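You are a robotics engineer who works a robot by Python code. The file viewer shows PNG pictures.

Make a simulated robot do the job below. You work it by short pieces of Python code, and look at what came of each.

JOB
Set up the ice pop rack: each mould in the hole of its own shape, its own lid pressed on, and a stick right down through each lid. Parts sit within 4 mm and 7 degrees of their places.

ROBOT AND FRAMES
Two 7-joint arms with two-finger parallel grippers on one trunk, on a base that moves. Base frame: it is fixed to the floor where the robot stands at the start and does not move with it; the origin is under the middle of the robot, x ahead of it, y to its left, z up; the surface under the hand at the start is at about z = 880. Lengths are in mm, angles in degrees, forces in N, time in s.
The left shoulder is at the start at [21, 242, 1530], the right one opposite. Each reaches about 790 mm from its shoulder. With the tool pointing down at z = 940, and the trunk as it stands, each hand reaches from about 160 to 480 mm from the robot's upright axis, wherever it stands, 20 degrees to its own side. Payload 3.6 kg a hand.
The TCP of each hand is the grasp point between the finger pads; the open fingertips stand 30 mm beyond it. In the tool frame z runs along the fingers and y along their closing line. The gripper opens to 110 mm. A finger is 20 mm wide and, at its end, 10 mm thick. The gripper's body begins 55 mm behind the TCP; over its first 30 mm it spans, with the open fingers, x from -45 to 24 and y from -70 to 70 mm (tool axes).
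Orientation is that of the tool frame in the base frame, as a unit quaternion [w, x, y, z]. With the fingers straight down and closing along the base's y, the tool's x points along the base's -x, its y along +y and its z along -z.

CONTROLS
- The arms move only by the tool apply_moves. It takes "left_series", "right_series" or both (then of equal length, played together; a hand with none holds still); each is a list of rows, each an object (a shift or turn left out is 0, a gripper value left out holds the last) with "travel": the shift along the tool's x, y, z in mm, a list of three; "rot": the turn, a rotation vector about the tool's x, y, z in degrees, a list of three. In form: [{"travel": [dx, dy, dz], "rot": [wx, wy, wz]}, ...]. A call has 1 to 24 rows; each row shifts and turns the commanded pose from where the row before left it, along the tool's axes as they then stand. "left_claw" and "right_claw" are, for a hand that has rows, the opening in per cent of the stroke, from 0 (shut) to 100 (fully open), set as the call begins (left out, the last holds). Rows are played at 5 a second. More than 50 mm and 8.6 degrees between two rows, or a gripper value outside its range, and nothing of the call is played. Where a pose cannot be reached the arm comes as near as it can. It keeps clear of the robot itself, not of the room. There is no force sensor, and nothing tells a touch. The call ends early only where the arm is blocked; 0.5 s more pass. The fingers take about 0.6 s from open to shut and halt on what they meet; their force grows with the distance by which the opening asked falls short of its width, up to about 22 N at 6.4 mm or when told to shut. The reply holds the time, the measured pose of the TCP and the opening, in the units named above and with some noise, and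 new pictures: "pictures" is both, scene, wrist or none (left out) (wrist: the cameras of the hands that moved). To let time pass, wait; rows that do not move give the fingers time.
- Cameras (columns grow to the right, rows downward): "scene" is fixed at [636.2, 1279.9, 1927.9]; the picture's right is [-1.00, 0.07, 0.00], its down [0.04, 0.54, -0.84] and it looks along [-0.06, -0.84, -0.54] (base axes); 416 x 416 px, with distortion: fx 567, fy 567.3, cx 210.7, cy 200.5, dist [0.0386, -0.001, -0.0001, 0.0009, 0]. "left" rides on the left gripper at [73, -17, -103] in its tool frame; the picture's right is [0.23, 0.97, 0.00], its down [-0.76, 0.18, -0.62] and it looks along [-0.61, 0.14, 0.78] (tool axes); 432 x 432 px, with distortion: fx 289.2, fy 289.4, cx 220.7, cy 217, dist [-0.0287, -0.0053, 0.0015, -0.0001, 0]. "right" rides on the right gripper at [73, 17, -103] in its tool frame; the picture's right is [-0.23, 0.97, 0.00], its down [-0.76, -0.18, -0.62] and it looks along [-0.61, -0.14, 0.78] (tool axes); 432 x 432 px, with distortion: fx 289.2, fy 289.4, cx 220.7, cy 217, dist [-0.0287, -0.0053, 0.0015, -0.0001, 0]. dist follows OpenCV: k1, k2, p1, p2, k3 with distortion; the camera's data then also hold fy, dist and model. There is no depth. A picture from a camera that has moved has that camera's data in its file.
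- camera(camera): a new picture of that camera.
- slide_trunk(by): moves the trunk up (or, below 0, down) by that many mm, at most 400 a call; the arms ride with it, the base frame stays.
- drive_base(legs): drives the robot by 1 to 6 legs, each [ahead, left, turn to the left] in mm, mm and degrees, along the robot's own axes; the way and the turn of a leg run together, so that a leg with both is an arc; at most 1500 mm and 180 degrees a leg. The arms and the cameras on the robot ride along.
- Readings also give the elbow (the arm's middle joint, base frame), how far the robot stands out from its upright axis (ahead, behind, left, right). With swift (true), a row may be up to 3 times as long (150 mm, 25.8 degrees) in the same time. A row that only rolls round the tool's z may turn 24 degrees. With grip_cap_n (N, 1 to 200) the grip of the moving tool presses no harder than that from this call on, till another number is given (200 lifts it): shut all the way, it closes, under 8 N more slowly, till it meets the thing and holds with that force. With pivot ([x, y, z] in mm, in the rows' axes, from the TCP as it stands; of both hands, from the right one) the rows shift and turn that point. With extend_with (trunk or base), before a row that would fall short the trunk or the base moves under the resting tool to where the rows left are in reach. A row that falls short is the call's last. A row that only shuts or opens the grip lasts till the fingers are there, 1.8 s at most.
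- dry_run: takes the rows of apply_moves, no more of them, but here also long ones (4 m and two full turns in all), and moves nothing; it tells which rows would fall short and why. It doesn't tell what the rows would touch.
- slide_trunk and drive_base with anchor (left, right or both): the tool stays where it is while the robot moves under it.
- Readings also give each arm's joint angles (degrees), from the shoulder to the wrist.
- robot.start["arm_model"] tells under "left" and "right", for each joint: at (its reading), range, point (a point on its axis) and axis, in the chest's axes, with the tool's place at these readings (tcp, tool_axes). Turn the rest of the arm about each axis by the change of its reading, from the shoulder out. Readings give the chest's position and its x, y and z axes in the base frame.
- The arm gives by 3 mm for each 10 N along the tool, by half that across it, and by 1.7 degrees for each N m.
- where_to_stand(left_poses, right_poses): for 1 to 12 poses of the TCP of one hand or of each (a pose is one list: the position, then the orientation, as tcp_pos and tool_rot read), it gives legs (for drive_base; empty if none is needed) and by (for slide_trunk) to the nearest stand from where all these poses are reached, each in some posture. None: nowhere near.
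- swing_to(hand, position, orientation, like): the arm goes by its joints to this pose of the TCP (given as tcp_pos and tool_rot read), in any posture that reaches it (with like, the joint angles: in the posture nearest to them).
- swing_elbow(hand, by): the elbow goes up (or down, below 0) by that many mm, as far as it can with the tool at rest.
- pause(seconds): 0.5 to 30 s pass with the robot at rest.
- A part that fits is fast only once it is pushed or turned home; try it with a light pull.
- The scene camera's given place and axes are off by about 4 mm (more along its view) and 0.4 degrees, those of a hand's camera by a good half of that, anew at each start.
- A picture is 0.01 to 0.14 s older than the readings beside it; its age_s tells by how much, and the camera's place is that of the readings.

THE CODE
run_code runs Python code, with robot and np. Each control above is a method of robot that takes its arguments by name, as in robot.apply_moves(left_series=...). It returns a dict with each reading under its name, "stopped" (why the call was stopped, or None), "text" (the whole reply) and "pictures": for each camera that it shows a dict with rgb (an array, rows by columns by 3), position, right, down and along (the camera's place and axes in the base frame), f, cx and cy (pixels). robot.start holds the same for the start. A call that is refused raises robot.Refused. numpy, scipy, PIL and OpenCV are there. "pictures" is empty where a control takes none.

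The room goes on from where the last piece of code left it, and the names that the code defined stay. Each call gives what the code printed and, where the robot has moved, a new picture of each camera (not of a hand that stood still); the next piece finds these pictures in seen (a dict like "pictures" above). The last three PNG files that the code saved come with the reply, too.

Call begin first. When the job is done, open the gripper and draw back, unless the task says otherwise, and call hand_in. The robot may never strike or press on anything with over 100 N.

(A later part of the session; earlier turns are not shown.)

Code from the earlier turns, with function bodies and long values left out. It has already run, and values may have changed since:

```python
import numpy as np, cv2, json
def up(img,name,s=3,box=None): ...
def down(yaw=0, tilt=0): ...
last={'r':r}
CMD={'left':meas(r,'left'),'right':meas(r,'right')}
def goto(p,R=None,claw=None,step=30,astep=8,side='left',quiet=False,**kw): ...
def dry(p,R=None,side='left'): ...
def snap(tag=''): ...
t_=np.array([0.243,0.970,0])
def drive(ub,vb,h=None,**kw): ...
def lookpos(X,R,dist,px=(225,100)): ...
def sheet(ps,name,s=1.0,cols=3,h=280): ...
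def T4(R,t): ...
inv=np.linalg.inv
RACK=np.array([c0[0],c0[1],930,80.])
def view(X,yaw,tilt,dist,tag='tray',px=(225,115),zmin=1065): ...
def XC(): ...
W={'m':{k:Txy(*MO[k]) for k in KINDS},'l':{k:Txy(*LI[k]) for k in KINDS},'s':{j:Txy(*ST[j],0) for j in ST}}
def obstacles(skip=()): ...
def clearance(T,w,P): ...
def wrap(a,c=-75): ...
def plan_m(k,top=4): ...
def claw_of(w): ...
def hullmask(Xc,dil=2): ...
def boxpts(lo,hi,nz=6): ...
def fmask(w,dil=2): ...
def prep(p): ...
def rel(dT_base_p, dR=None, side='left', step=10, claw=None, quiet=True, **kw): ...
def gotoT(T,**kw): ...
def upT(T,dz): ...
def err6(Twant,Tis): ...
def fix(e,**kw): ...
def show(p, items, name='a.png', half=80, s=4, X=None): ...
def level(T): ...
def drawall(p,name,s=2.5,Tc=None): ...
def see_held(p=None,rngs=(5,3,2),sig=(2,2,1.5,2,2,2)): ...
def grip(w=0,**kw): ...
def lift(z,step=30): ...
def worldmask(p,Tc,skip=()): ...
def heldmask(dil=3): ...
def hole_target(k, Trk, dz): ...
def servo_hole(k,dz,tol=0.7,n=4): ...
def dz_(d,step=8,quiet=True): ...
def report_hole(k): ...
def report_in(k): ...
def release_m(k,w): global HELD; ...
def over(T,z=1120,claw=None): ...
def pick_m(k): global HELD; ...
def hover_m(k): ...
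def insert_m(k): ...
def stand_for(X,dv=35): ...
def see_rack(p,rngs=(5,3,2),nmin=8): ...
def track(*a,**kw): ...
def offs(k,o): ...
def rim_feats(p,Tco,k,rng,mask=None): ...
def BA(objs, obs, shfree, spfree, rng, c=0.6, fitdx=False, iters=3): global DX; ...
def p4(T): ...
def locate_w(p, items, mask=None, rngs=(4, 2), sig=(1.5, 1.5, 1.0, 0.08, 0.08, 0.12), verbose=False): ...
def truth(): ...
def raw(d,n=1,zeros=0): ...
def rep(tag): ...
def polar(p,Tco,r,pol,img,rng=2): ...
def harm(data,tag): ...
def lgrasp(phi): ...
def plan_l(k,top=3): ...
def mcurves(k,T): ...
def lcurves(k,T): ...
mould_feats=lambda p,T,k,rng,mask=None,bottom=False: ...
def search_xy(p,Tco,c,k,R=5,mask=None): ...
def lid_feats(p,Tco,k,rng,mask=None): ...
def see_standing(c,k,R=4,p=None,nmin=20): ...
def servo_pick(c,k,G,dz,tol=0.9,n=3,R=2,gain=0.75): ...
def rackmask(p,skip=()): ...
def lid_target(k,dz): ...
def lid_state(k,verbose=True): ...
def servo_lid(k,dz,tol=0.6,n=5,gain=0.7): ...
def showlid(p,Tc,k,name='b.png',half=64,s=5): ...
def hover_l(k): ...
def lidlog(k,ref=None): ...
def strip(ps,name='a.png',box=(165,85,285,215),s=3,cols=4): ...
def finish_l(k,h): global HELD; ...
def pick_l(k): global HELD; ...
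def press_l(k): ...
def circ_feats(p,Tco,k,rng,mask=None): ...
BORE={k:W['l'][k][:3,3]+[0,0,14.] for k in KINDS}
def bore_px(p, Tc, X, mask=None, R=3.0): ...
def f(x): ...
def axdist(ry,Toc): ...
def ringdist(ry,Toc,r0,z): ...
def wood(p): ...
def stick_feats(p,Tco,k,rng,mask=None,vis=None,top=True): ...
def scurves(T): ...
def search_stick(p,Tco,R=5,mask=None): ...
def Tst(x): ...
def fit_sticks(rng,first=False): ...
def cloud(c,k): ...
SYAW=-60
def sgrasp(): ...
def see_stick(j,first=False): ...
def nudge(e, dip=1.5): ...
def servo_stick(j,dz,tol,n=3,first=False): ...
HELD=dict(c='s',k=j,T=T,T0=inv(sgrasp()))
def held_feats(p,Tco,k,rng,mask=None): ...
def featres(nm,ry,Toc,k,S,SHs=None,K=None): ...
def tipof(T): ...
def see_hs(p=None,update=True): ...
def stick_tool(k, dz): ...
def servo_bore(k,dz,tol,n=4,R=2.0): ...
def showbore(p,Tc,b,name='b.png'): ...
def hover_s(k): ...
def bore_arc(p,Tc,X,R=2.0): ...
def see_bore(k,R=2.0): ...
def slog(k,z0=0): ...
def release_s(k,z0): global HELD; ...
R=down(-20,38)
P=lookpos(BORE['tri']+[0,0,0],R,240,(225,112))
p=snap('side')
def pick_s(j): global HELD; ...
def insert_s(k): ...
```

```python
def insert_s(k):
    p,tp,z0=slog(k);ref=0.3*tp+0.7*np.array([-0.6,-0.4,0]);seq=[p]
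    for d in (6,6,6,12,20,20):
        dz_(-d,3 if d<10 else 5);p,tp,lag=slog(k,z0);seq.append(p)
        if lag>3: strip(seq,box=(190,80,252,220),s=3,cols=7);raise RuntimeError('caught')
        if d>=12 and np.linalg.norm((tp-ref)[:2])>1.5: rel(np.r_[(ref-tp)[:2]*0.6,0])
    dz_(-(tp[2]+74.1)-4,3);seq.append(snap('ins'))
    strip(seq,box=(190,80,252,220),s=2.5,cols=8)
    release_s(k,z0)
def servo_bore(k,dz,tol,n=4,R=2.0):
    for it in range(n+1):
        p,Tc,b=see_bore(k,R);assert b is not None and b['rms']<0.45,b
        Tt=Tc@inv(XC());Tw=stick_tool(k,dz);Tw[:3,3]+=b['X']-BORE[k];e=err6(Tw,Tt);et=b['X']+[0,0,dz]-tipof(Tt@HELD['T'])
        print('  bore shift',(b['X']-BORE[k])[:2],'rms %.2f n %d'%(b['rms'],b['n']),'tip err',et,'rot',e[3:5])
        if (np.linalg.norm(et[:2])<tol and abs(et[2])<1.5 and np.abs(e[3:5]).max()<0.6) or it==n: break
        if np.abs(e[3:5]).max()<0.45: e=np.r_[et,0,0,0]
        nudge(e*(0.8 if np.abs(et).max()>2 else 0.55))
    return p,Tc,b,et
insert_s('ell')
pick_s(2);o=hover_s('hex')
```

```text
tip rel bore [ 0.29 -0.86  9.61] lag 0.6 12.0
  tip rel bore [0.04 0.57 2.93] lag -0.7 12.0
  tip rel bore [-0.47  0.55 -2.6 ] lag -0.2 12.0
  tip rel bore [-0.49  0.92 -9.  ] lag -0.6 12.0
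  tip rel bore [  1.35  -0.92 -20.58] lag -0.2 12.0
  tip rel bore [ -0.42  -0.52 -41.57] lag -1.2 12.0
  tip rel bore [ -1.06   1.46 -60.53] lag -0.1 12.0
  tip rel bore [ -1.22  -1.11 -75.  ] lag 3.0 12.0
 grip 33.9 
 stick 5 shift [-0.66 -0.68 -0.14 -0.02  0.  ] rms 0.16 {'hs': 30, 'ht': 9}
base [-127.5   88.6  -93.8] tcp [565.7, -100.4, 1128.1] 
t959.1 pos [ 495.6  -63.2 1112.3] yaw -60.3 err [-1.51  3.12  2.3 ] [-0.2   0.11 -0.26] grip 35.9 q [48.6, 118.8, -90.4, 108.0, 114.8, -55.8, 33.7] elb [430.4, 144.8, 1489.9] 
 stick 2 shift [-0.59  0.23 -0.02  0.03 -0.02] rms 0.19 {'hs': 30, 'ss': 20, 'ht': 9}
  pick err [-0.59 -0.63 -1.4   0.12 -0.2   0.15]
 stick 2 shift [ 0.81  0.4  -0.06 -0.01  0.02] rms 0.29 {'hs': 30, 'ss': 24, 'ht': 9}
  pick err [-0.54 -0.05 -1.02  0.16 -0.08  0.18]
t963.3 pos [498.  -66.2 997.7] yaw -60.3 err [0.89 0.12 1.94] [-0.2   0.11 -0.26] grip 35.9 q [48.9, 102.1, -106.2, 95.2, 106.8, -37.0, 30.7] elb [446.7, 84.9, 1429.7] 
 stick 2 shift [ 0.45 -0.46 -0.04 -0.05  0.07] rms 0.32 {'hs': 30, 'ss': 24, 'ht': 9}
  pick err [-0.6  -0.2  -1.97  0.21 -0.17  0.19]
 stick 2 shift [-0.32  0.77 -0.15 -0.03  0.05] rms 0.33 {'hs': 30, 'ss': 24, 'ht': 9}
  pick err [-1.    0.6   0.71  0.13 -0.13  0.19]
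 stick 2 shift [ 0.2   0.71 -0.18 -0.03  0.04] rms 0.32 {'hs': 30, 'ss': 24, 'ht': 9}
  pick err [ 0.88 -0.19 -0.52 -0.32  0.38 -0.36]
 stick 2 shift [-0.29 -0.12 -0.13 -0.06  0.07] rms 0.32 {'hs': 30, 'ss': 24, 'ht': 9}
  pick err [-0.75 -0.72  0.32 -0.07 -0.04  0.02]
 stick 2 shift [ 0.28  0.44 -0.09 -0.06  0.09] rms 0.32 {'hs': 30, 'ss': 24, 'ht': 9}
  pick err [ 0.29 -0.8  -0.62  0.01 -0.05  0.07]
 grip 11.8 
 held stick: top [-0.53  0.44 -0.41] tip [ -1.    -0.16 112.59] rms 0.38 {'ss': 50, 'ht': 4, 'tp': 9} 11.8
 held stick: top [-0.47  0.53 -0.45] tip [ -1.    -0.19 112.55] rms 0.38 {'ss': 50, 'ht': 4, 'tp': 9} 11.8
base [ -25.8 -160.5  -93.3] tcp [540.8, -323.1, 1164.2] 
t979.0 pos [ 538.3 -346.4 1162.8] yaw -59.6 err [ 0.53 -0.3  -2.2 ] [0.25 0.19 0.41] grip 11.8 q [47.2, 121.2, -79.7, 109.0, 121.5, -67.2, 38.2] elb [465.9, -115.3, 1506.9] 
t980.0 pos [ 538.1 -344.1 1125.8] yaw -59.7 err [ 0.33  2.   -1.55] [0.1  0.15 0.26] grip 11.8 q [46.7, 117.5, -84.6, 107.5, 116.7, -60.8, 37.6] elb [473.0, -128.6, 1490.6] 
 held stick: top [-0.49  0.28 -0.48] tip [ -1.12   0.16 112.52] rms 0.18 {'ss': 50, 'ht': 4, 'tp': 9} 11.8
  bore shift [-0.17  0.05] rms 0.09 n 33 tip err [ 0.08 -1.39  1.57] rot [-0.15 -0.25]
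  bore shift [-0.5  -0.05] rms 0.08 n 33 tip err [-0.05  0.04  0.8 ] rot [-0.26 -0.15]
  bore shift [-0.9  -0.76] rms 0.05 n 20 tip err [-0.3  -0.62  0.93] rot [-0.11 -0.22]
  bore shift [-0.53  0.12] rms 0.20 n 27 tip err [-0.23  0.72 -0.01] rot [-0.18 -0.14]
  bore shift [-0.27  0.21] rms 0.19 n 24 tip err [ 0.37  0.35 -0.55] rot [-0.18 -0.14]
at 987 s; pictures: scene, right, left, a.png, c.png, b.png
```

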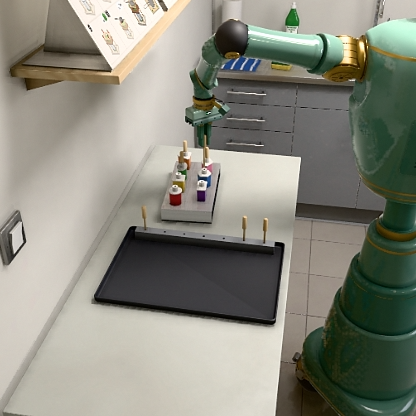

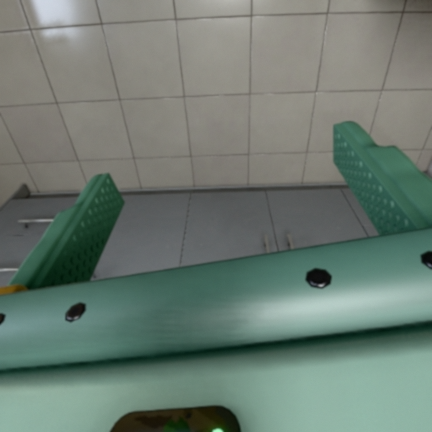

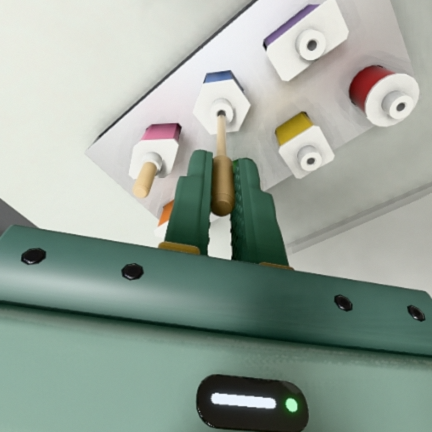

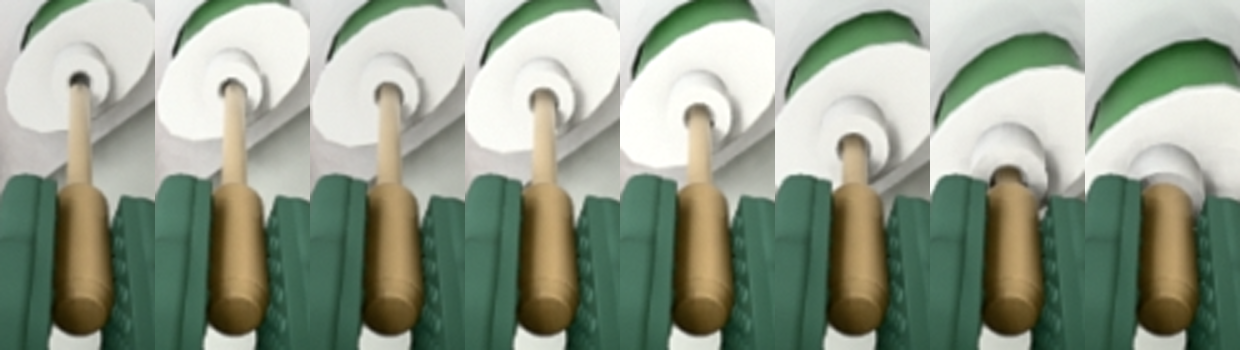

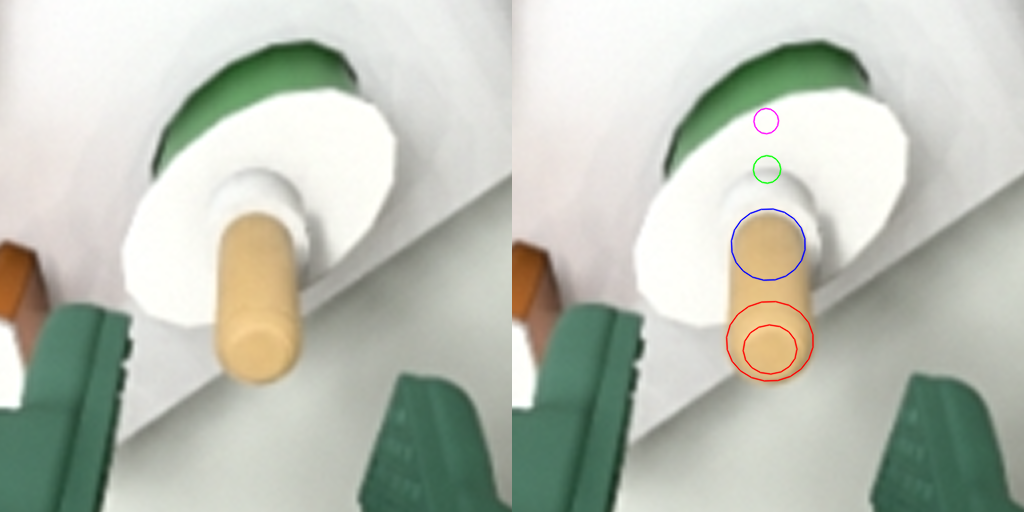

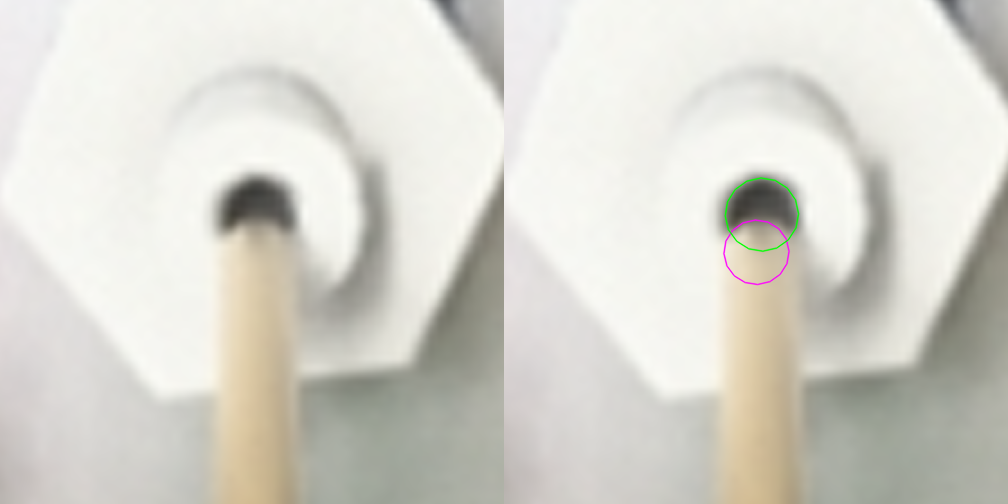

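```python
insert_s('hex')
pick_s(6);o=hover_s('sq')
```

```text
tip rel bore [-0.59 -0.14  9.55] lag 0.6 11.8
  tip rel bore [ 0.25 -0.45  1.83] lag -1.7 11.8
  tip rel bore [-0.33 -0.78 -2.12] lag 0.3 11.8
  tip rel bore [ 0.1  -0.02 -7.93] lag 0.5 11.8
  tip rel bore [ -0.34   0.85 -21.04] lag -0.6 11.8
  tip rel bore [ -0.38  -0.17 -41.26] lag -0.8 11.8
  tip rel bore [ -0.36   0.46 -61.86] lag -1.4 11.8
  tip rel bore [ -1.39  -0.68 -74.75] lag 1.9 11.8
 grip 33.9 
 stick 2 shift [-1.34 -0.74 -0.18 -0.01 -0.  ] rms 0.21 {'hs': 30, 'ht': 9}
base [-18.1  95.7 -93.5] tcp [603.5, -102.1, 1131.3] 
t1005.8 pos [ 727.1 -126.3 1108.8] yaw -60.3 err [-2.81 -0.86 -1.2 ] [ 0.1  -0.06 -0.26] grip 36.2 q [49.6, 102.8, -86.0, 69.1, 133.3, -70.2, 12.8] elb [554.4, 65.7, 1431.6] 
 stick 6 shift [-0.11 -0.1   0.13 -0.04  0.06] rms 0.22 {'hs': 30, 'ss': 22, 'ht': 9}
  pick err [ 0.73 -1.27  0.83  0.04 -0.05  0.27]
 stick 6 shift [ 0.39 -0.54 -0.06 -0.07  0.09] rms 0.26 {'hs': 30, 'ss': 24, 'ht': 9}
  pick err [ 1.26 -0.98  1.45  0.07 -0.01  0.27]
 stick 6 shift [ 0.38  0.17  0.03 -0.03  0.05] rms 0.23 {'hs': 30, 'ss': 24, 'ht': 9}
  pick err [-0.14 -0.12  0.1   0.06  0.09 -0.27]
t1011.1 pos [ 729.3 -125.2  995.2] yaw -59.8 err [-0.61  0.24 -0.7 ] [0.   0.   0.16] grip 36.2 q [42.6, 87.4, -98.1, 53.2, 145.1, -54.1, -2.7] elb [553.2, 11.0, 1370.6] 
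 stick 6 shift [-0.43  0.11 -0.   -0.02  0.05] rms 0.25 {'hs': 30, 'ss': 24, 'ht': 9}
  pick err [-0.07 -0.55  0.41 -0.02  0.08 -0.16]
 grip 12.1 
 held stick: top [ 0.34  0.35 -1.42] tip [ -0.29  -0.28 111.57] rms 0.38 {'ss': 50, 'ht': 4, 'tp': 9} 12.1
 held stick: top [ 0.42  0.46 -1.47] tip [ -0.29  -0.31 111.52] rms 0.38 {'ss': 50, 'ht': 4, 'tp': 9} 12.1
base [ -22.3 -115.6  -93.7] tcp [676.2, -332.9, 1166.9] 
t1020.9 pos [ 620.2 -323.4 1164.3] yaw -59.7 err [-2.49 -0.74 -0.7 ] [ 0.15 -0.09  0.25] grip 12.1 q [51.0, 113.9, -80.1, 89.4, 128.0, -75.3, 28.0] elb [491.7, -96.2, 1476.3] 
t1021.8 pos [ 623.1 -324.7 1126.3] yaw -59.7 err [ 0.41 -2.04 -0.08] [0.11 0.07 0.25] grip 12.1 q [50.8, 110.2, -85.3, 86.9, 125.8, -68.5, 25.1] elb [498.3, -109.0, 1462.1] 
 held stick: top [ 0.29 -0.05 -1.5 ] tip [  0.03   0.01 111.5 ] rms 0.20 {'ss': 50, 'ht': 4, 'tp': 9} 12.1
  bore shift [-0.35 -0.53] rms 0.06 n 33 tip err [-0.11  0.56 -0.02] rot [-0.13 -0.08]
  bore shift [-0.37 -0.12] rms 0.06 n 21 tip err [0.08 0.12 0.85] rot [ 0.02 -0.01]
at 1024 s; pictures: scene, right, left, a.png, c.png, b.png
```

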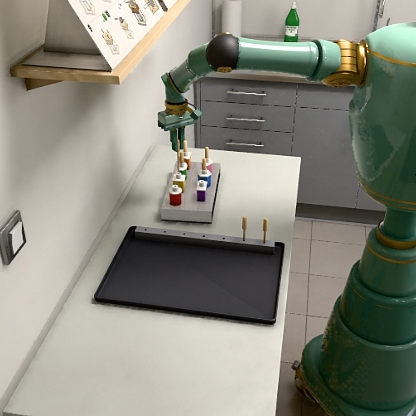

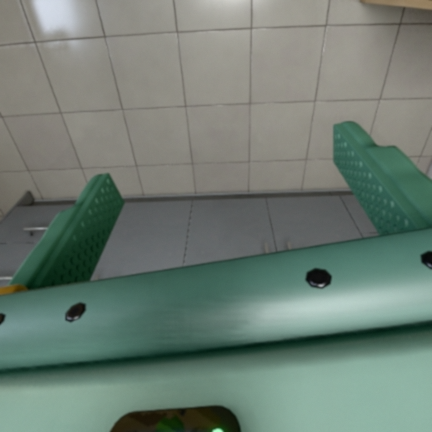

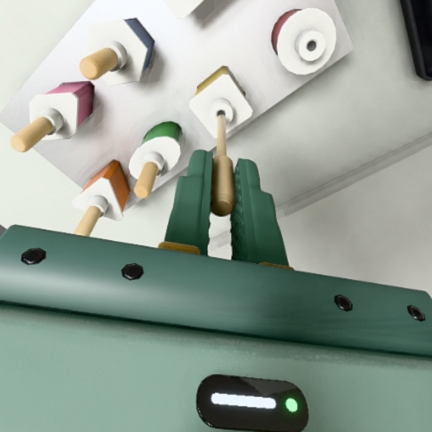

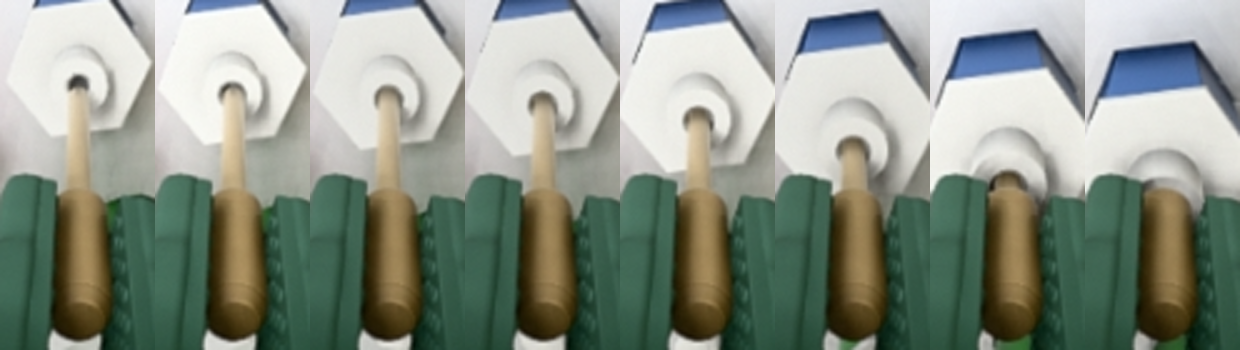

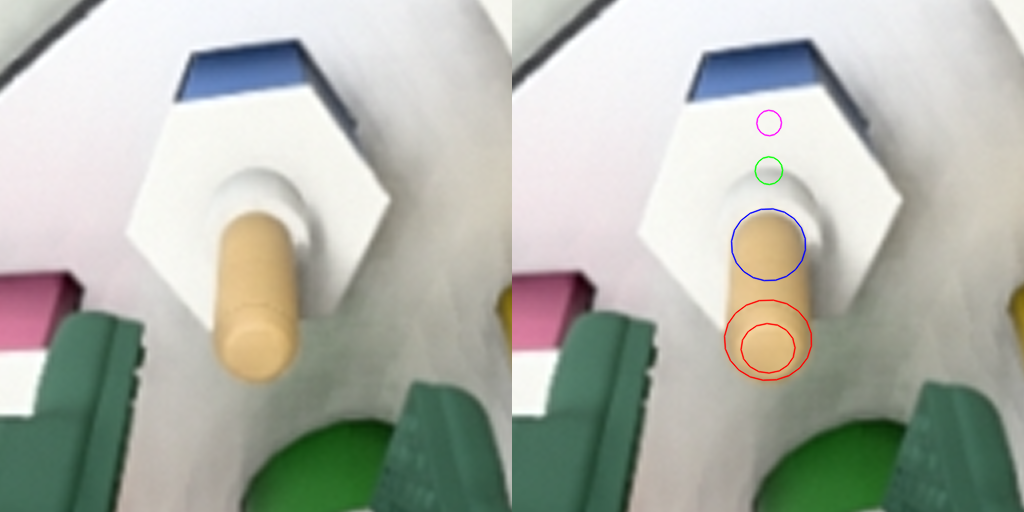

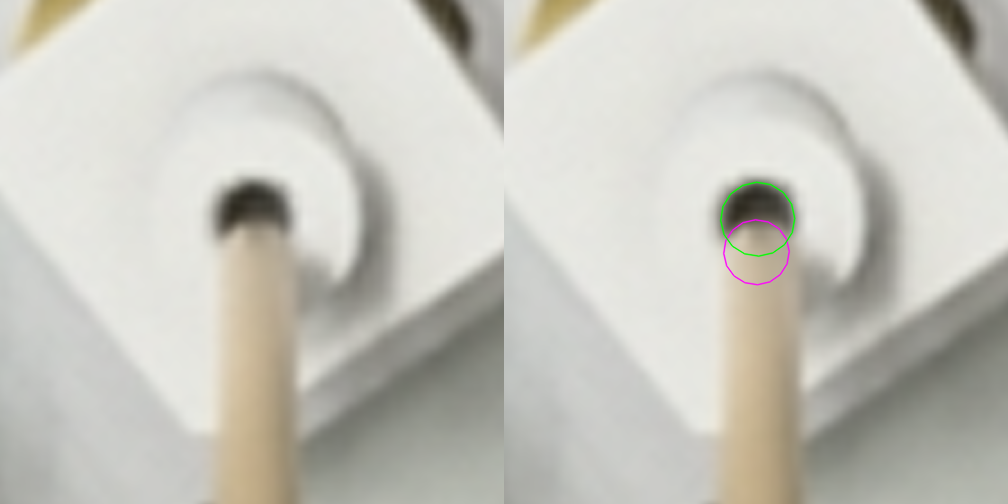

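```python
insert_s('sq')
pick_s(1);o=hover_s('rect')
```

```text
tip rel bore [-0.44 -0.26  8.15] lag -0.8 12.1
  tip rel bore [ 1.45 -0.77  3.75] lag 1.6 12.1
  tip rel bore [ 0.01  0.02 -2.6 ] lag 1.2 12.1
  tip rel bore [ 0.73 -0.59 -8.69] lag 1.2 12.1
  tip rel bore [ -0.1    1.08 -20.97] lag 0.9 12.1
  tip rel bore [ -1.24   0.52 -42.04] lag -0.2 12.1
  tip rel bore [ -0.6    0.38 -61.93] lag -0.1 12.1
  tip rel bore [  0.04  -0.51 -74.48] lag 3.5 12.1
 grip 33.9 
 stick 6 shift [ 0.61 -1.37 -0.09 -0.01 -0.  ] rms 0.16 {'hs': 30, 'ht': 9}
base [-187.5   90.3  -93.5] tcp [511.0, -81.6, 1128.5] 
t1043.8 pos [ 438.   -51.8 1108.6] yaw -59.7 err [-1.1 -0.4 -1.4] [ 0.04 -0.16  0.25] grip 36.2 q [49.3, 116.9, -90.5, 107.2, 113.4, -56.5, 35.9] elb [372.2, 158.2, 1488.4] 
 stick 1 shift [0.14 0.47 0.14 0.   0.02] rms 0.22 {'hs': 30, 'ss': 20, 'ht': 9}
  pick err [ 0.9   0.11 -0.54 -0.08 -0.02 -0.34]
 stick 1 shift [-0.28  0.5  -0.06 -0.07  0.1 ] rms 0.30 {'hs': 30, 'ss': 24, 'ht': 9}
  pick err [ 0.69  1.34  0.52 -0.06 -0.05  0.11]
 stick 1 shift [-0.08 -0.13 -0.04 -0.06  0.08] rms 0.28 {'hs': 30, 'ss': 24, 'ht': 9}
  pick err [-0.19  0.07 -1.22 -0.07 -0.05  0.1 ]
t1049.4 pos [439.5 -51.  995.7] yaw -60.0 err [ 0.4   0.4  -0.08] [ 0.16  0.04 -0.  ] grip 36.2 q [48.1, 101.3, -104.8, 94.9, 106.2, -37.9, 31.9] elb [388.4, 100.7, 1428.1] 
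 stick 1 shift [ 0.06  1.15 -0.2  -0.04  0.06] rms 0.31 {'hs': 30, 'ss': 24, 'ht': 9}
  pick err [-0.52  0.82 -0.32 -0.1   0.08  0.13]
 stick 1 shift [-0.13  0.19 -0.16 -0.03  0.05] rms 0.31 {'hs': 30, 'ss': 24, 'ht': 9}
  pick err [ 0.5  -1.11 -1.12 -0.16  0.06  0.16]
 stick 1 shift [ 0.73  0.8  -0.14 -0.05  0.07] rms 0.33 {'hs': 30, 'ss': 26, 'ht': 9}
  pick err [ 0.33 -0.48  0.12  0.36 -0.01 -0.39]
 grip 12.1 
 held stick: top [-0.15  0.49 -1.15] tip [ -0.09   0.08 111.85] rms 0.41 {'ss': 50, 'ht': 4, 'tp': 9} 12.1
 held stick: top [-0.09  0.56 -1.2 ] tip [ -0.08   0.05 111.8 ] rms 0.41 {'ss': 50, 'ht': 4, 'tp': 9} 12.1
base [-31.4 -84.5 -93.4] tcp [546.9, -255.2, 1165.4] 
t1061.7 pos [ 551.1 -269.7 1162.8] yaw -59.8 err [ 0.76 -0.85 -2.2 ] [-0.03  0.17  0.16] grip 12.1 q [49.1, 120.9, -81.6, 108.3, 120.8, -67.0, 37.0] elb [475.0, -36.8, 1505.7] 
t1062.7 pos [ 552.1 -269.5 1124.1] yaw -59.8 err [ 1.76 -0.65 -2.89] [0.13 0.21 0.16] grip 12.1 q [48.7, 116.9, -86.7, 106.2, 116.3, -60.4, 36.0] elb [483.2, -49.4, 1490.7] 
 held stick: top [-0.12  0.47 -1.19] tip [  0.    -0.08 111.81] rms 0.18 {'ss': 50, 'ht': 4, 'tp': 9} 12.1
  bore shift [-0.51  1.2 ] rms 0.17 n 33 tip err [-1.4   1.2   1.73] rot [-0.07 -0.19]
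  bore shift [0.6  0.24] rms 0.13 n 33 tip err [ 0.08  0.38 -1.02] rot [ 0.04 -0.17]
  bore shift [0.01 0.52] rms 0.07 n 20 tip err [ 1.1   0.33 -0.33] rot [-0.04 -0.11]
  bore shift [-0.47  0.11] rms 0.09 n 23 tip err [0.9  0.83 0.28] rot [ 0.06 -0.15]
  bore shift [-0.93  0.39] rms 0.08 n 22 tip err [ 0.52 -0.13 -0.53] rot [ 0.01 -0.21]
at 1069 s; pictures: scene, right, left, a.png, c.png, b.png
```

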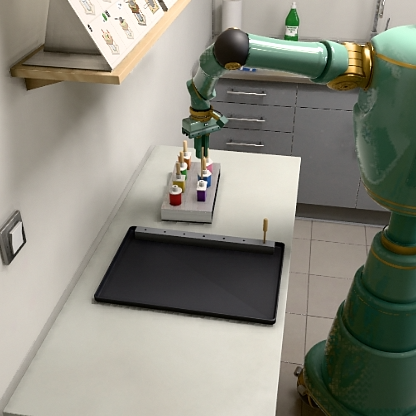

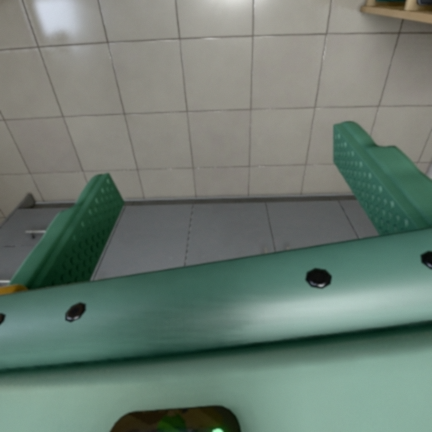

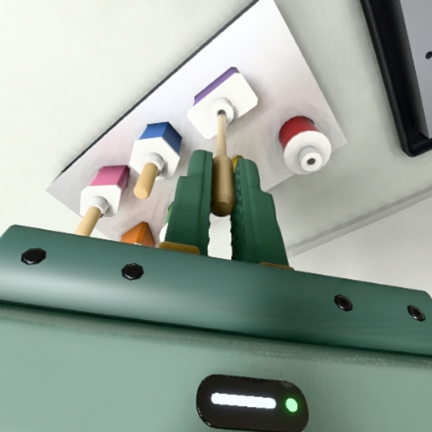

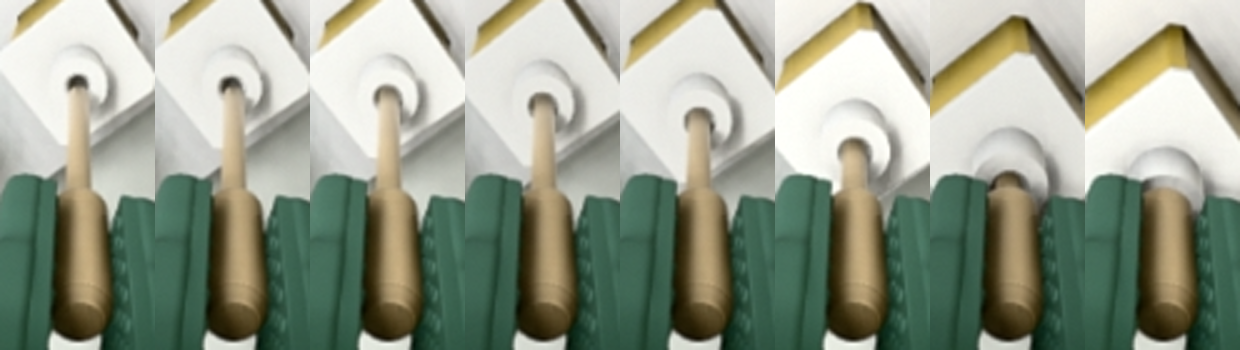

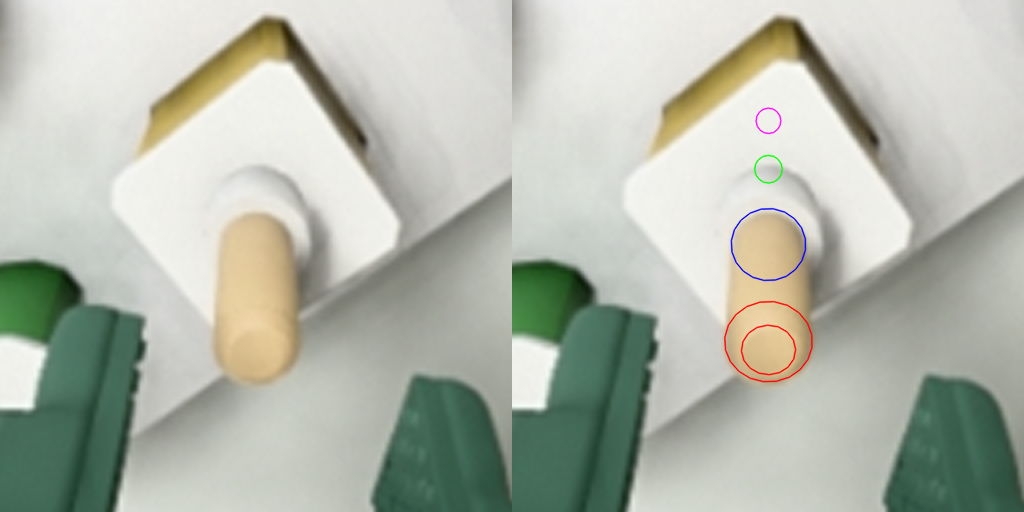

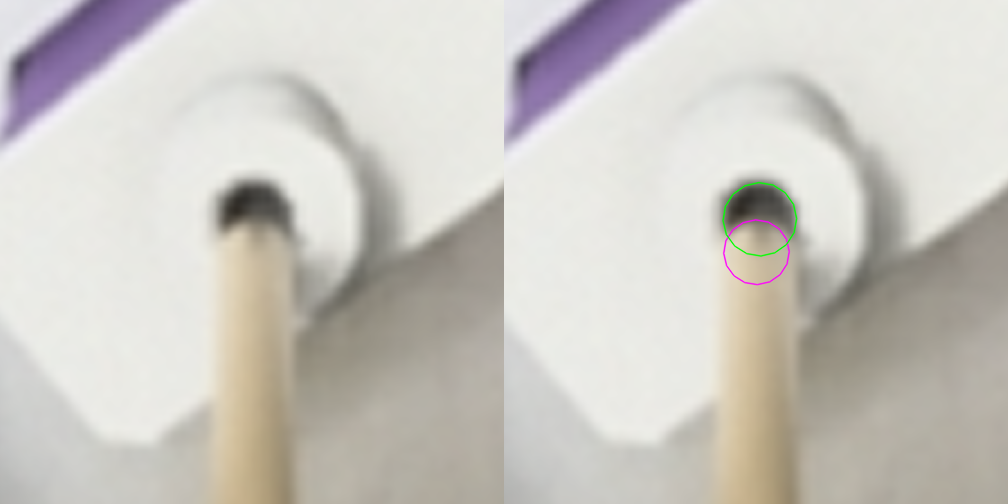

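```python
insert_s('rect')
pick_s(0);o=hover_s('circ')
```

```text
tip rel bore [-1.49  0.52  9.52] lag 0.5 12.1
  tip rel bore [-1.22  0.74  3.34] lag -0.2 12.1
  tip rel bore [-2.02  2.18 -3.35] lag -0.9 12.1
  tip rel bore [-1.09  2.73 -9.17] lag -0.7 12.1
  tip rel bore [ -0.53   2.34 -21.45] lag -1.0 12.1
  tip rel bore [ -0.52  -1.   -40.07] lag 0.4 12.1
  tip rel bore [  0.03  -1.34 -59.34] lag 1.1 12.1
  tip rel bore [  0.33  -0.63 -74.68] lag 4.6 12.1
 grip 33.9 
 stick 1 shift [-0.26 -0.91 -0.21 -0.02 -0.  ] rms 0.32 {'hs': 30, 'ht': 9}
base [-248.5   87.1  -93.6] tcp [382.1, -49.0, 1128.5] 
t1089.8 pos [ 381.   -35.5 1110.2] yaw -60.3 err [-0.13  0.97  0.2 ] [ 0.1  -0.06 -0.26] grip 35.9 q [49.4, 117.5, -90.9, 107.1, 113.9, -56.3, 34.5] elb [312.0, 173.2, 1488.0] 
 stick 0 shift [-0.42  0.18 -0.05 -0.02  0.01] rms 0.16 {'hs': 30, 'ss': 20, 'ht': 9}
  pick err [ 0.1  -1.92 -1.89 -0.11 -0.01  0.17]
 stick 0 shift [-0.06  0.01  0.12  0.03 -0.01] rms 0.20 {'hs': 30, 'ss': 20, 'ht': 9}
  pick err [ 0.88 -0.12  0.06 -0.12  0.12 -0.29]
 stick 0 shift [-0.56  0.98 -0.14 -0.07  0.09] rms 0.29 {'hs': 30, 'ss': 24, 'ht': 9}
  pick err [ 1.12  0.67  0.35 -0.06 -0.03 -0.33]
 stick 0 shift [-0.94  0.05 -0.09 -0.02  0.04] rms 0.28 {'hs': 30, 'ss': 24, 'ht': 9}
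  pick err [ 0.05 -0.07  0.24  0.17  0.09  0.05]
t1096.4 pos [381.3 -36.2 996. ] yaw -60.0 err [0.17 0.27 0.19] [-0.06 -0.1  -0.  ] grip 35.9 q [45.9, 101.3, -103.7, 94.7, 106.9, -36.5, 31.0] elb [327.1, 112.5, 1428.5] 
 stick 0 shift [-0.8   1.3  -0.18 -0.05  0.07] rms 0.32 {'hs': 30, 'ss': 24, 'ht': 9}
  pick err [-1.07 -0.18 -0.13  0.09  0.07  0.15]
 stick 0 shift [-0.03  1.05 -0.18 -0.1   0.11] rms 0.31 {'hs': 30, 'ss': 24, 'ht': 9}
  pick err [-0.95 -1.14 -1.11  0.13  0.03  0.17]
 stick 0 shift [-1.4   0.94 -0.23 -0.09  0.11] rms 0.30 {'hs': 30, 'ss': 24, 'ht': 9}
  pick err [-0.69  0.36  2.02  0.19 -0.04  0.05]
 stick 0 shift [ 0.19 -0.35 -0.12 -0.06  0.07] rms 0.28 {'hs': 30, 'ss': 26, 'ht': 9}
  pick err [ 0.97 -0.83 -1.62  0.17  0.11  0.11]
 stick 0 shift [ 0.02  0.47 -0.09 -0.04  0.06] rms 0.31 {'hs': 30, 'ss': 24, 'ht': 9}
  pick err [ 0.55  0.15  0.26 -0.41  0.04 -0.5 ]
 grip 11.7 
 held stick: top [ 0.52  0.65 -1.27] tip [ -0.63  -0.13 111.72] rms 0.35 {'ss': 50, 'ht': 4, 'tp': 9} 11.7
 held stick: top [ 0.58  0.67 -1.32] tip [ -0.62  -0.15 111.67] rms 0.35 {'ss': 50, 'ht': 4, 'tp': 9} 11.7
base [-23.9 -25.4 -93.1] tcp [573.1, -201.1, 1163.8] 
t1111.8 pos [ 637.2 -245.4 1165.9] yaw -60.0 err [2.1  0.62 0.9 ] [-0.28 -0.08 -0.  ] grip 11.7 q [46.8, 112.5, -76.1, 89.9, 128.0, -74.6, 29.2] elb [514.2, -14.1, 1477.1] 
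t1112.7 pos [ 634.9 -248.4 1125.4] yaw -60.2 err [-0.2  -2.38 -1.6 ] [-0.34 -0.18 -0.16] grip 11.7 q [46.1, 109.0, -80.7, 88.5, 125.1, -67.7, 27.4] elb [513.6, -29.2, 1463.9] 
 held stick: top [ 0.48  0.23 -1.33] tip [ -0.6    0.   111.67] rms 0.12 {'ss': 50, 'ht': 4, 'tp': 9} 11.7
  bore shift [-0.12  0.46] rms 0.11 n 33 tip err [0.54 1.38 1.74] rot [0.29 0.14]
  bore shift [ 1.13 -0.19] rms 0.06 n 33 tip err [ 0.36  0.78 -0.74] rot [0.29 0.27]
  bore shift [ 0.39 -0.03] rms 0.06 n 24 tip err [ 0.56  0.42 -0.63] rot [0.3  0.14]
  bore shift [-0.1   0.14] rms 0.13 n 25 tip err [-0.85  0.04  0.12] rot [0.23 0.2 ]
  bore shift [-0.12  1.04] rms 0.10 n 22 tip err [ 1.14  0.23 -0.72] rot [0.17 0.22]
  bore shift [0.74 0.15] rms 0.28 n 25 tip err [-0.13 -0.25 -1.25] rot [0.21 0.2 ]
at 1121 s; pictures: scene, right, left, a.png, c.png, b.png
```

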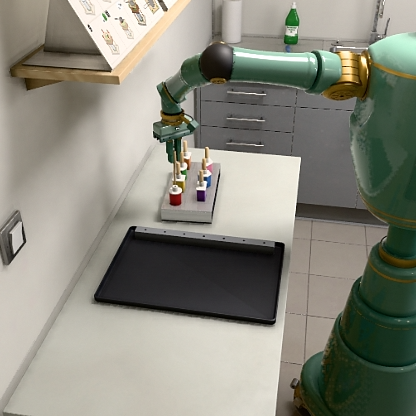

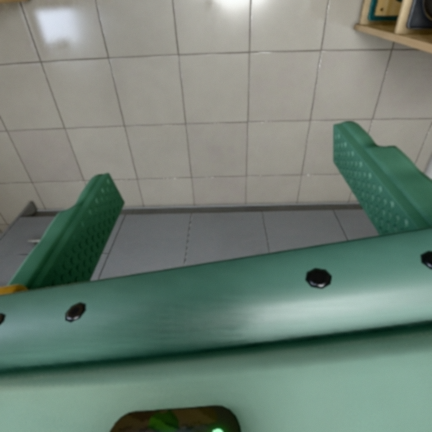

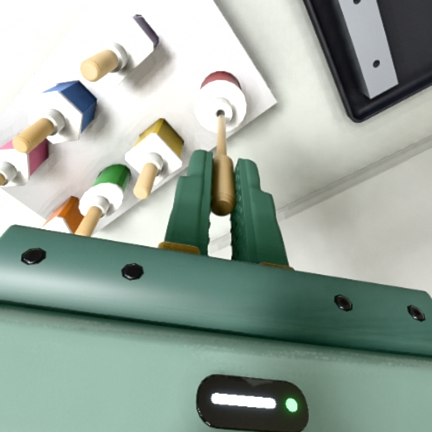

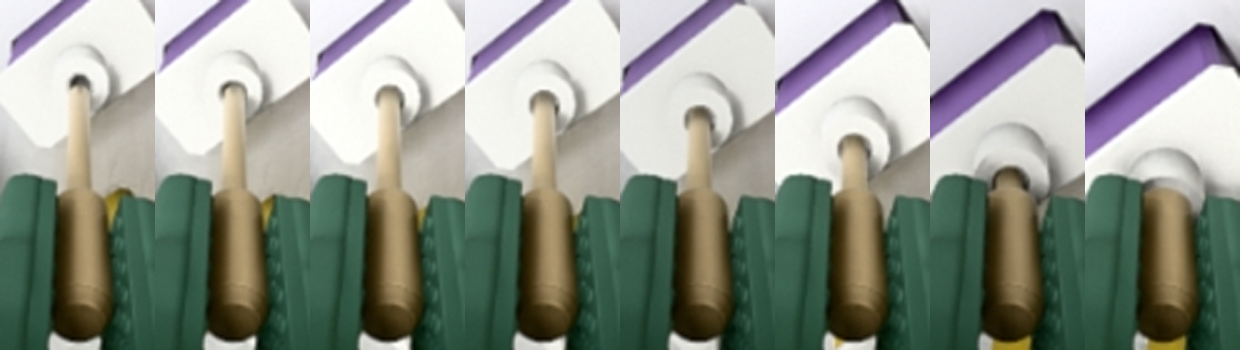

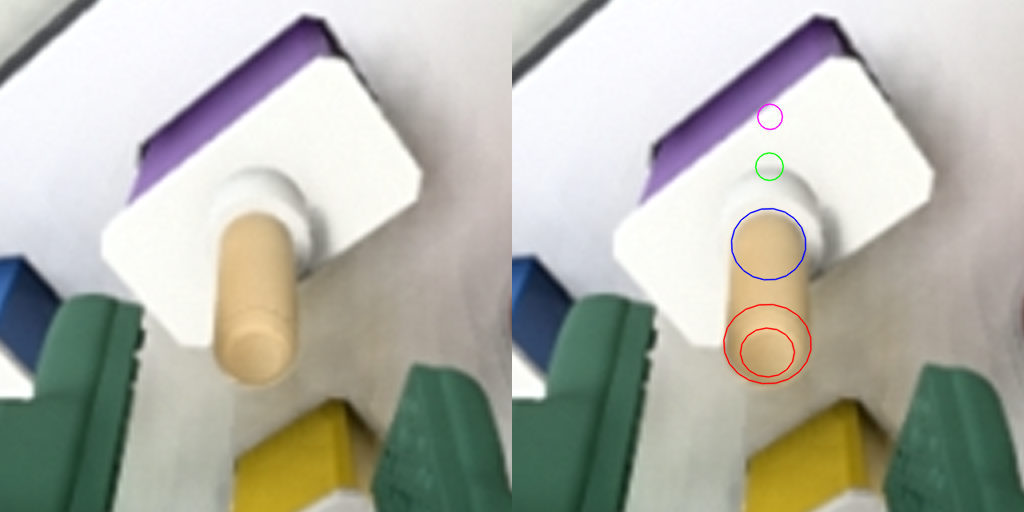

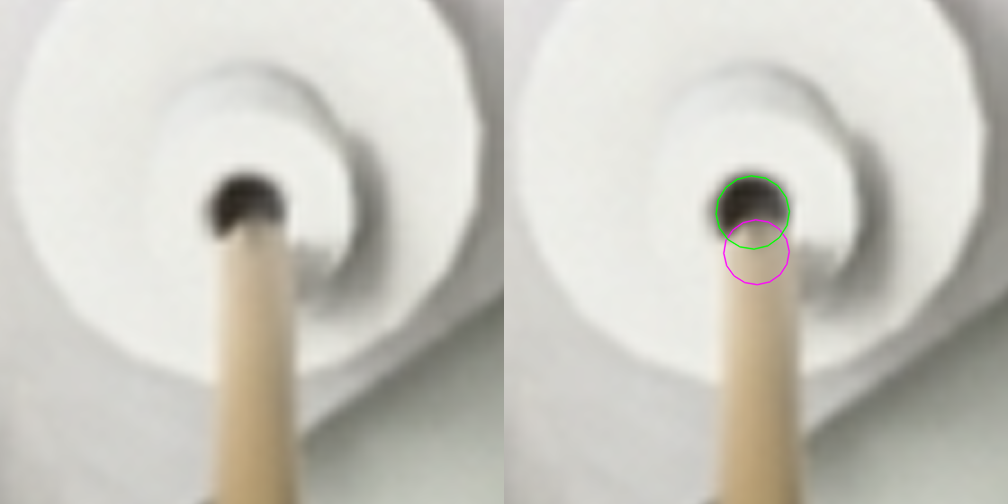

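```python
insert_s('circ')
lift(1140);drive(-25,-150);grip(110)
fv=[];RK4=np.array([RACK[0],RACK[1],995.])
for X,yaw,tilt,dist in [(RK4,-25,-5,290),(RK4+t_*55,-22,20,260),(RK4-t_*55,-22,20,260),(RK4-t_*60,-100,0,240),(RK4+t_*40,-100,10,250),(RK4,-185,5,270),(RK4+t_*30,50,0,260)]:
    q=view(X,yaw,tilt,dist,'final',zmin=1095)
    if q is not None: fv.append(q)
sheet(fv,'a.png');up(fv[1]['rgb'],'b.png',3,(0,0,432,250));up(fv[2]['rgb'],'c.png',3,(0,0,432,250))
```

```text
tip rel bore [ 0.92  0.46 10.31] lag 1.3 11.7
  tip rel bore [ 0.45 -0.62  2.59] lag -1.7 11.7
  tip rel bore [ 0.56 -0.81 -1.35] lag 0.3 11.7
  tip rel bore [ 0.7  -0.2  -9.21] lag -1.5 11.7
  tip rel bore [  0.85  -0.83 -21.24] lag -1.5 11.7
  tip rel bore [  1.03   0.06 -41.66] lag -2.0 11.7
  tip rel bore [  1.97   0.28 -61.1 ] lag -1.4 11.7
  tip rel bore [ -0.41  -0.54 -74.03] lag 2.7 11.7
 grip 33.8 
 stick 0 shift [ 1.15  0.69 -0.17  0.   -0.02] rms 0.23 {'hs': 30, 'ht': 9}
base [ -25.1 -154.9  -92.9] tcp [604.5, -365.3, 1138.4] 
 grip 109.6 
t1141.2 pos [ 570.1 -361.3 1169. ] yaw -24.7 err [ 0.53 -1.62  1.7 ] [-0.17 -0.04  0.27] grip 109.6 q [39.5, 115.1, -72.4, 95.4, 134.0, -73.0, 64.5] elb [478.1, -138.1, 1500.1] 
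t1143.1 pos [ 533.  -285.9 1125.5] yaw -22.1 err [-1.32 -1.87 -0.83] [ 0.05  0.05 -0.11] grip 109.6 q [42.6, 127.4, -94.2, 127.2, 65.2, -41.9, 108.3] elb [450.9, -85.1, 1532.4] 
t1144.9 pos [ 506.1 -392.5 1126.6] yaw -22.1 err [-1.49 -1.77  0.27] [0.4  0.21 0.05] grip 109.6 q [40.4, 112.4, -76.0, 122.4, 78.6, -62.0, 116.6] elb [481.8, -144.8, 1483.8] 
t1148.0 pos [ 558.1 -410.2 1120.1] yaw -100.2 err [ 0.2  -2.28  0.98] [ 0.06 -0.25 -0.23] grip 109.6 q [44.2, 105.1, -74.8, 94.5, 119.0, -69.1, -0.1] elb [489.6, -165.5, 1455.1] 
t1150.0 pos [ 585.4 -285.8 1125.7] yaw -100.1 err [-0.49 -0.9   0.17] [ 0.28 -0.34 -0.07] grip 109.6 q [55.6, 124.7, -98.6, 101.2, 127.7, -49.1, -31.6] elb [459.6, -71.8, 1498.8] 
t1153.4 pos [ 601.  -348.5 1145.7] yaw 175.2 err [-1.27 -0.33 -0.12] [ 0.02 -0.07  0.18] grip 109.6 q [68.9, 111.6, -92.7, 87.6, 128.0, -82.3, -96.2] elb [486.6, -117.2, 1442.0] 
[ 582.75 -334.8  1138.01] left hand would fall short: row 7 (row 7: joint 6, 7 at its end (1 is at the shoulder); short by 2.0 mm and 7.0 degrees; another posture of the arm reaches the last pose; with extend_with the robot looks for a place from which the rows are in reach)
at 1154 s; pictures: scene, right, left, a.png, b.png, c.png
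```

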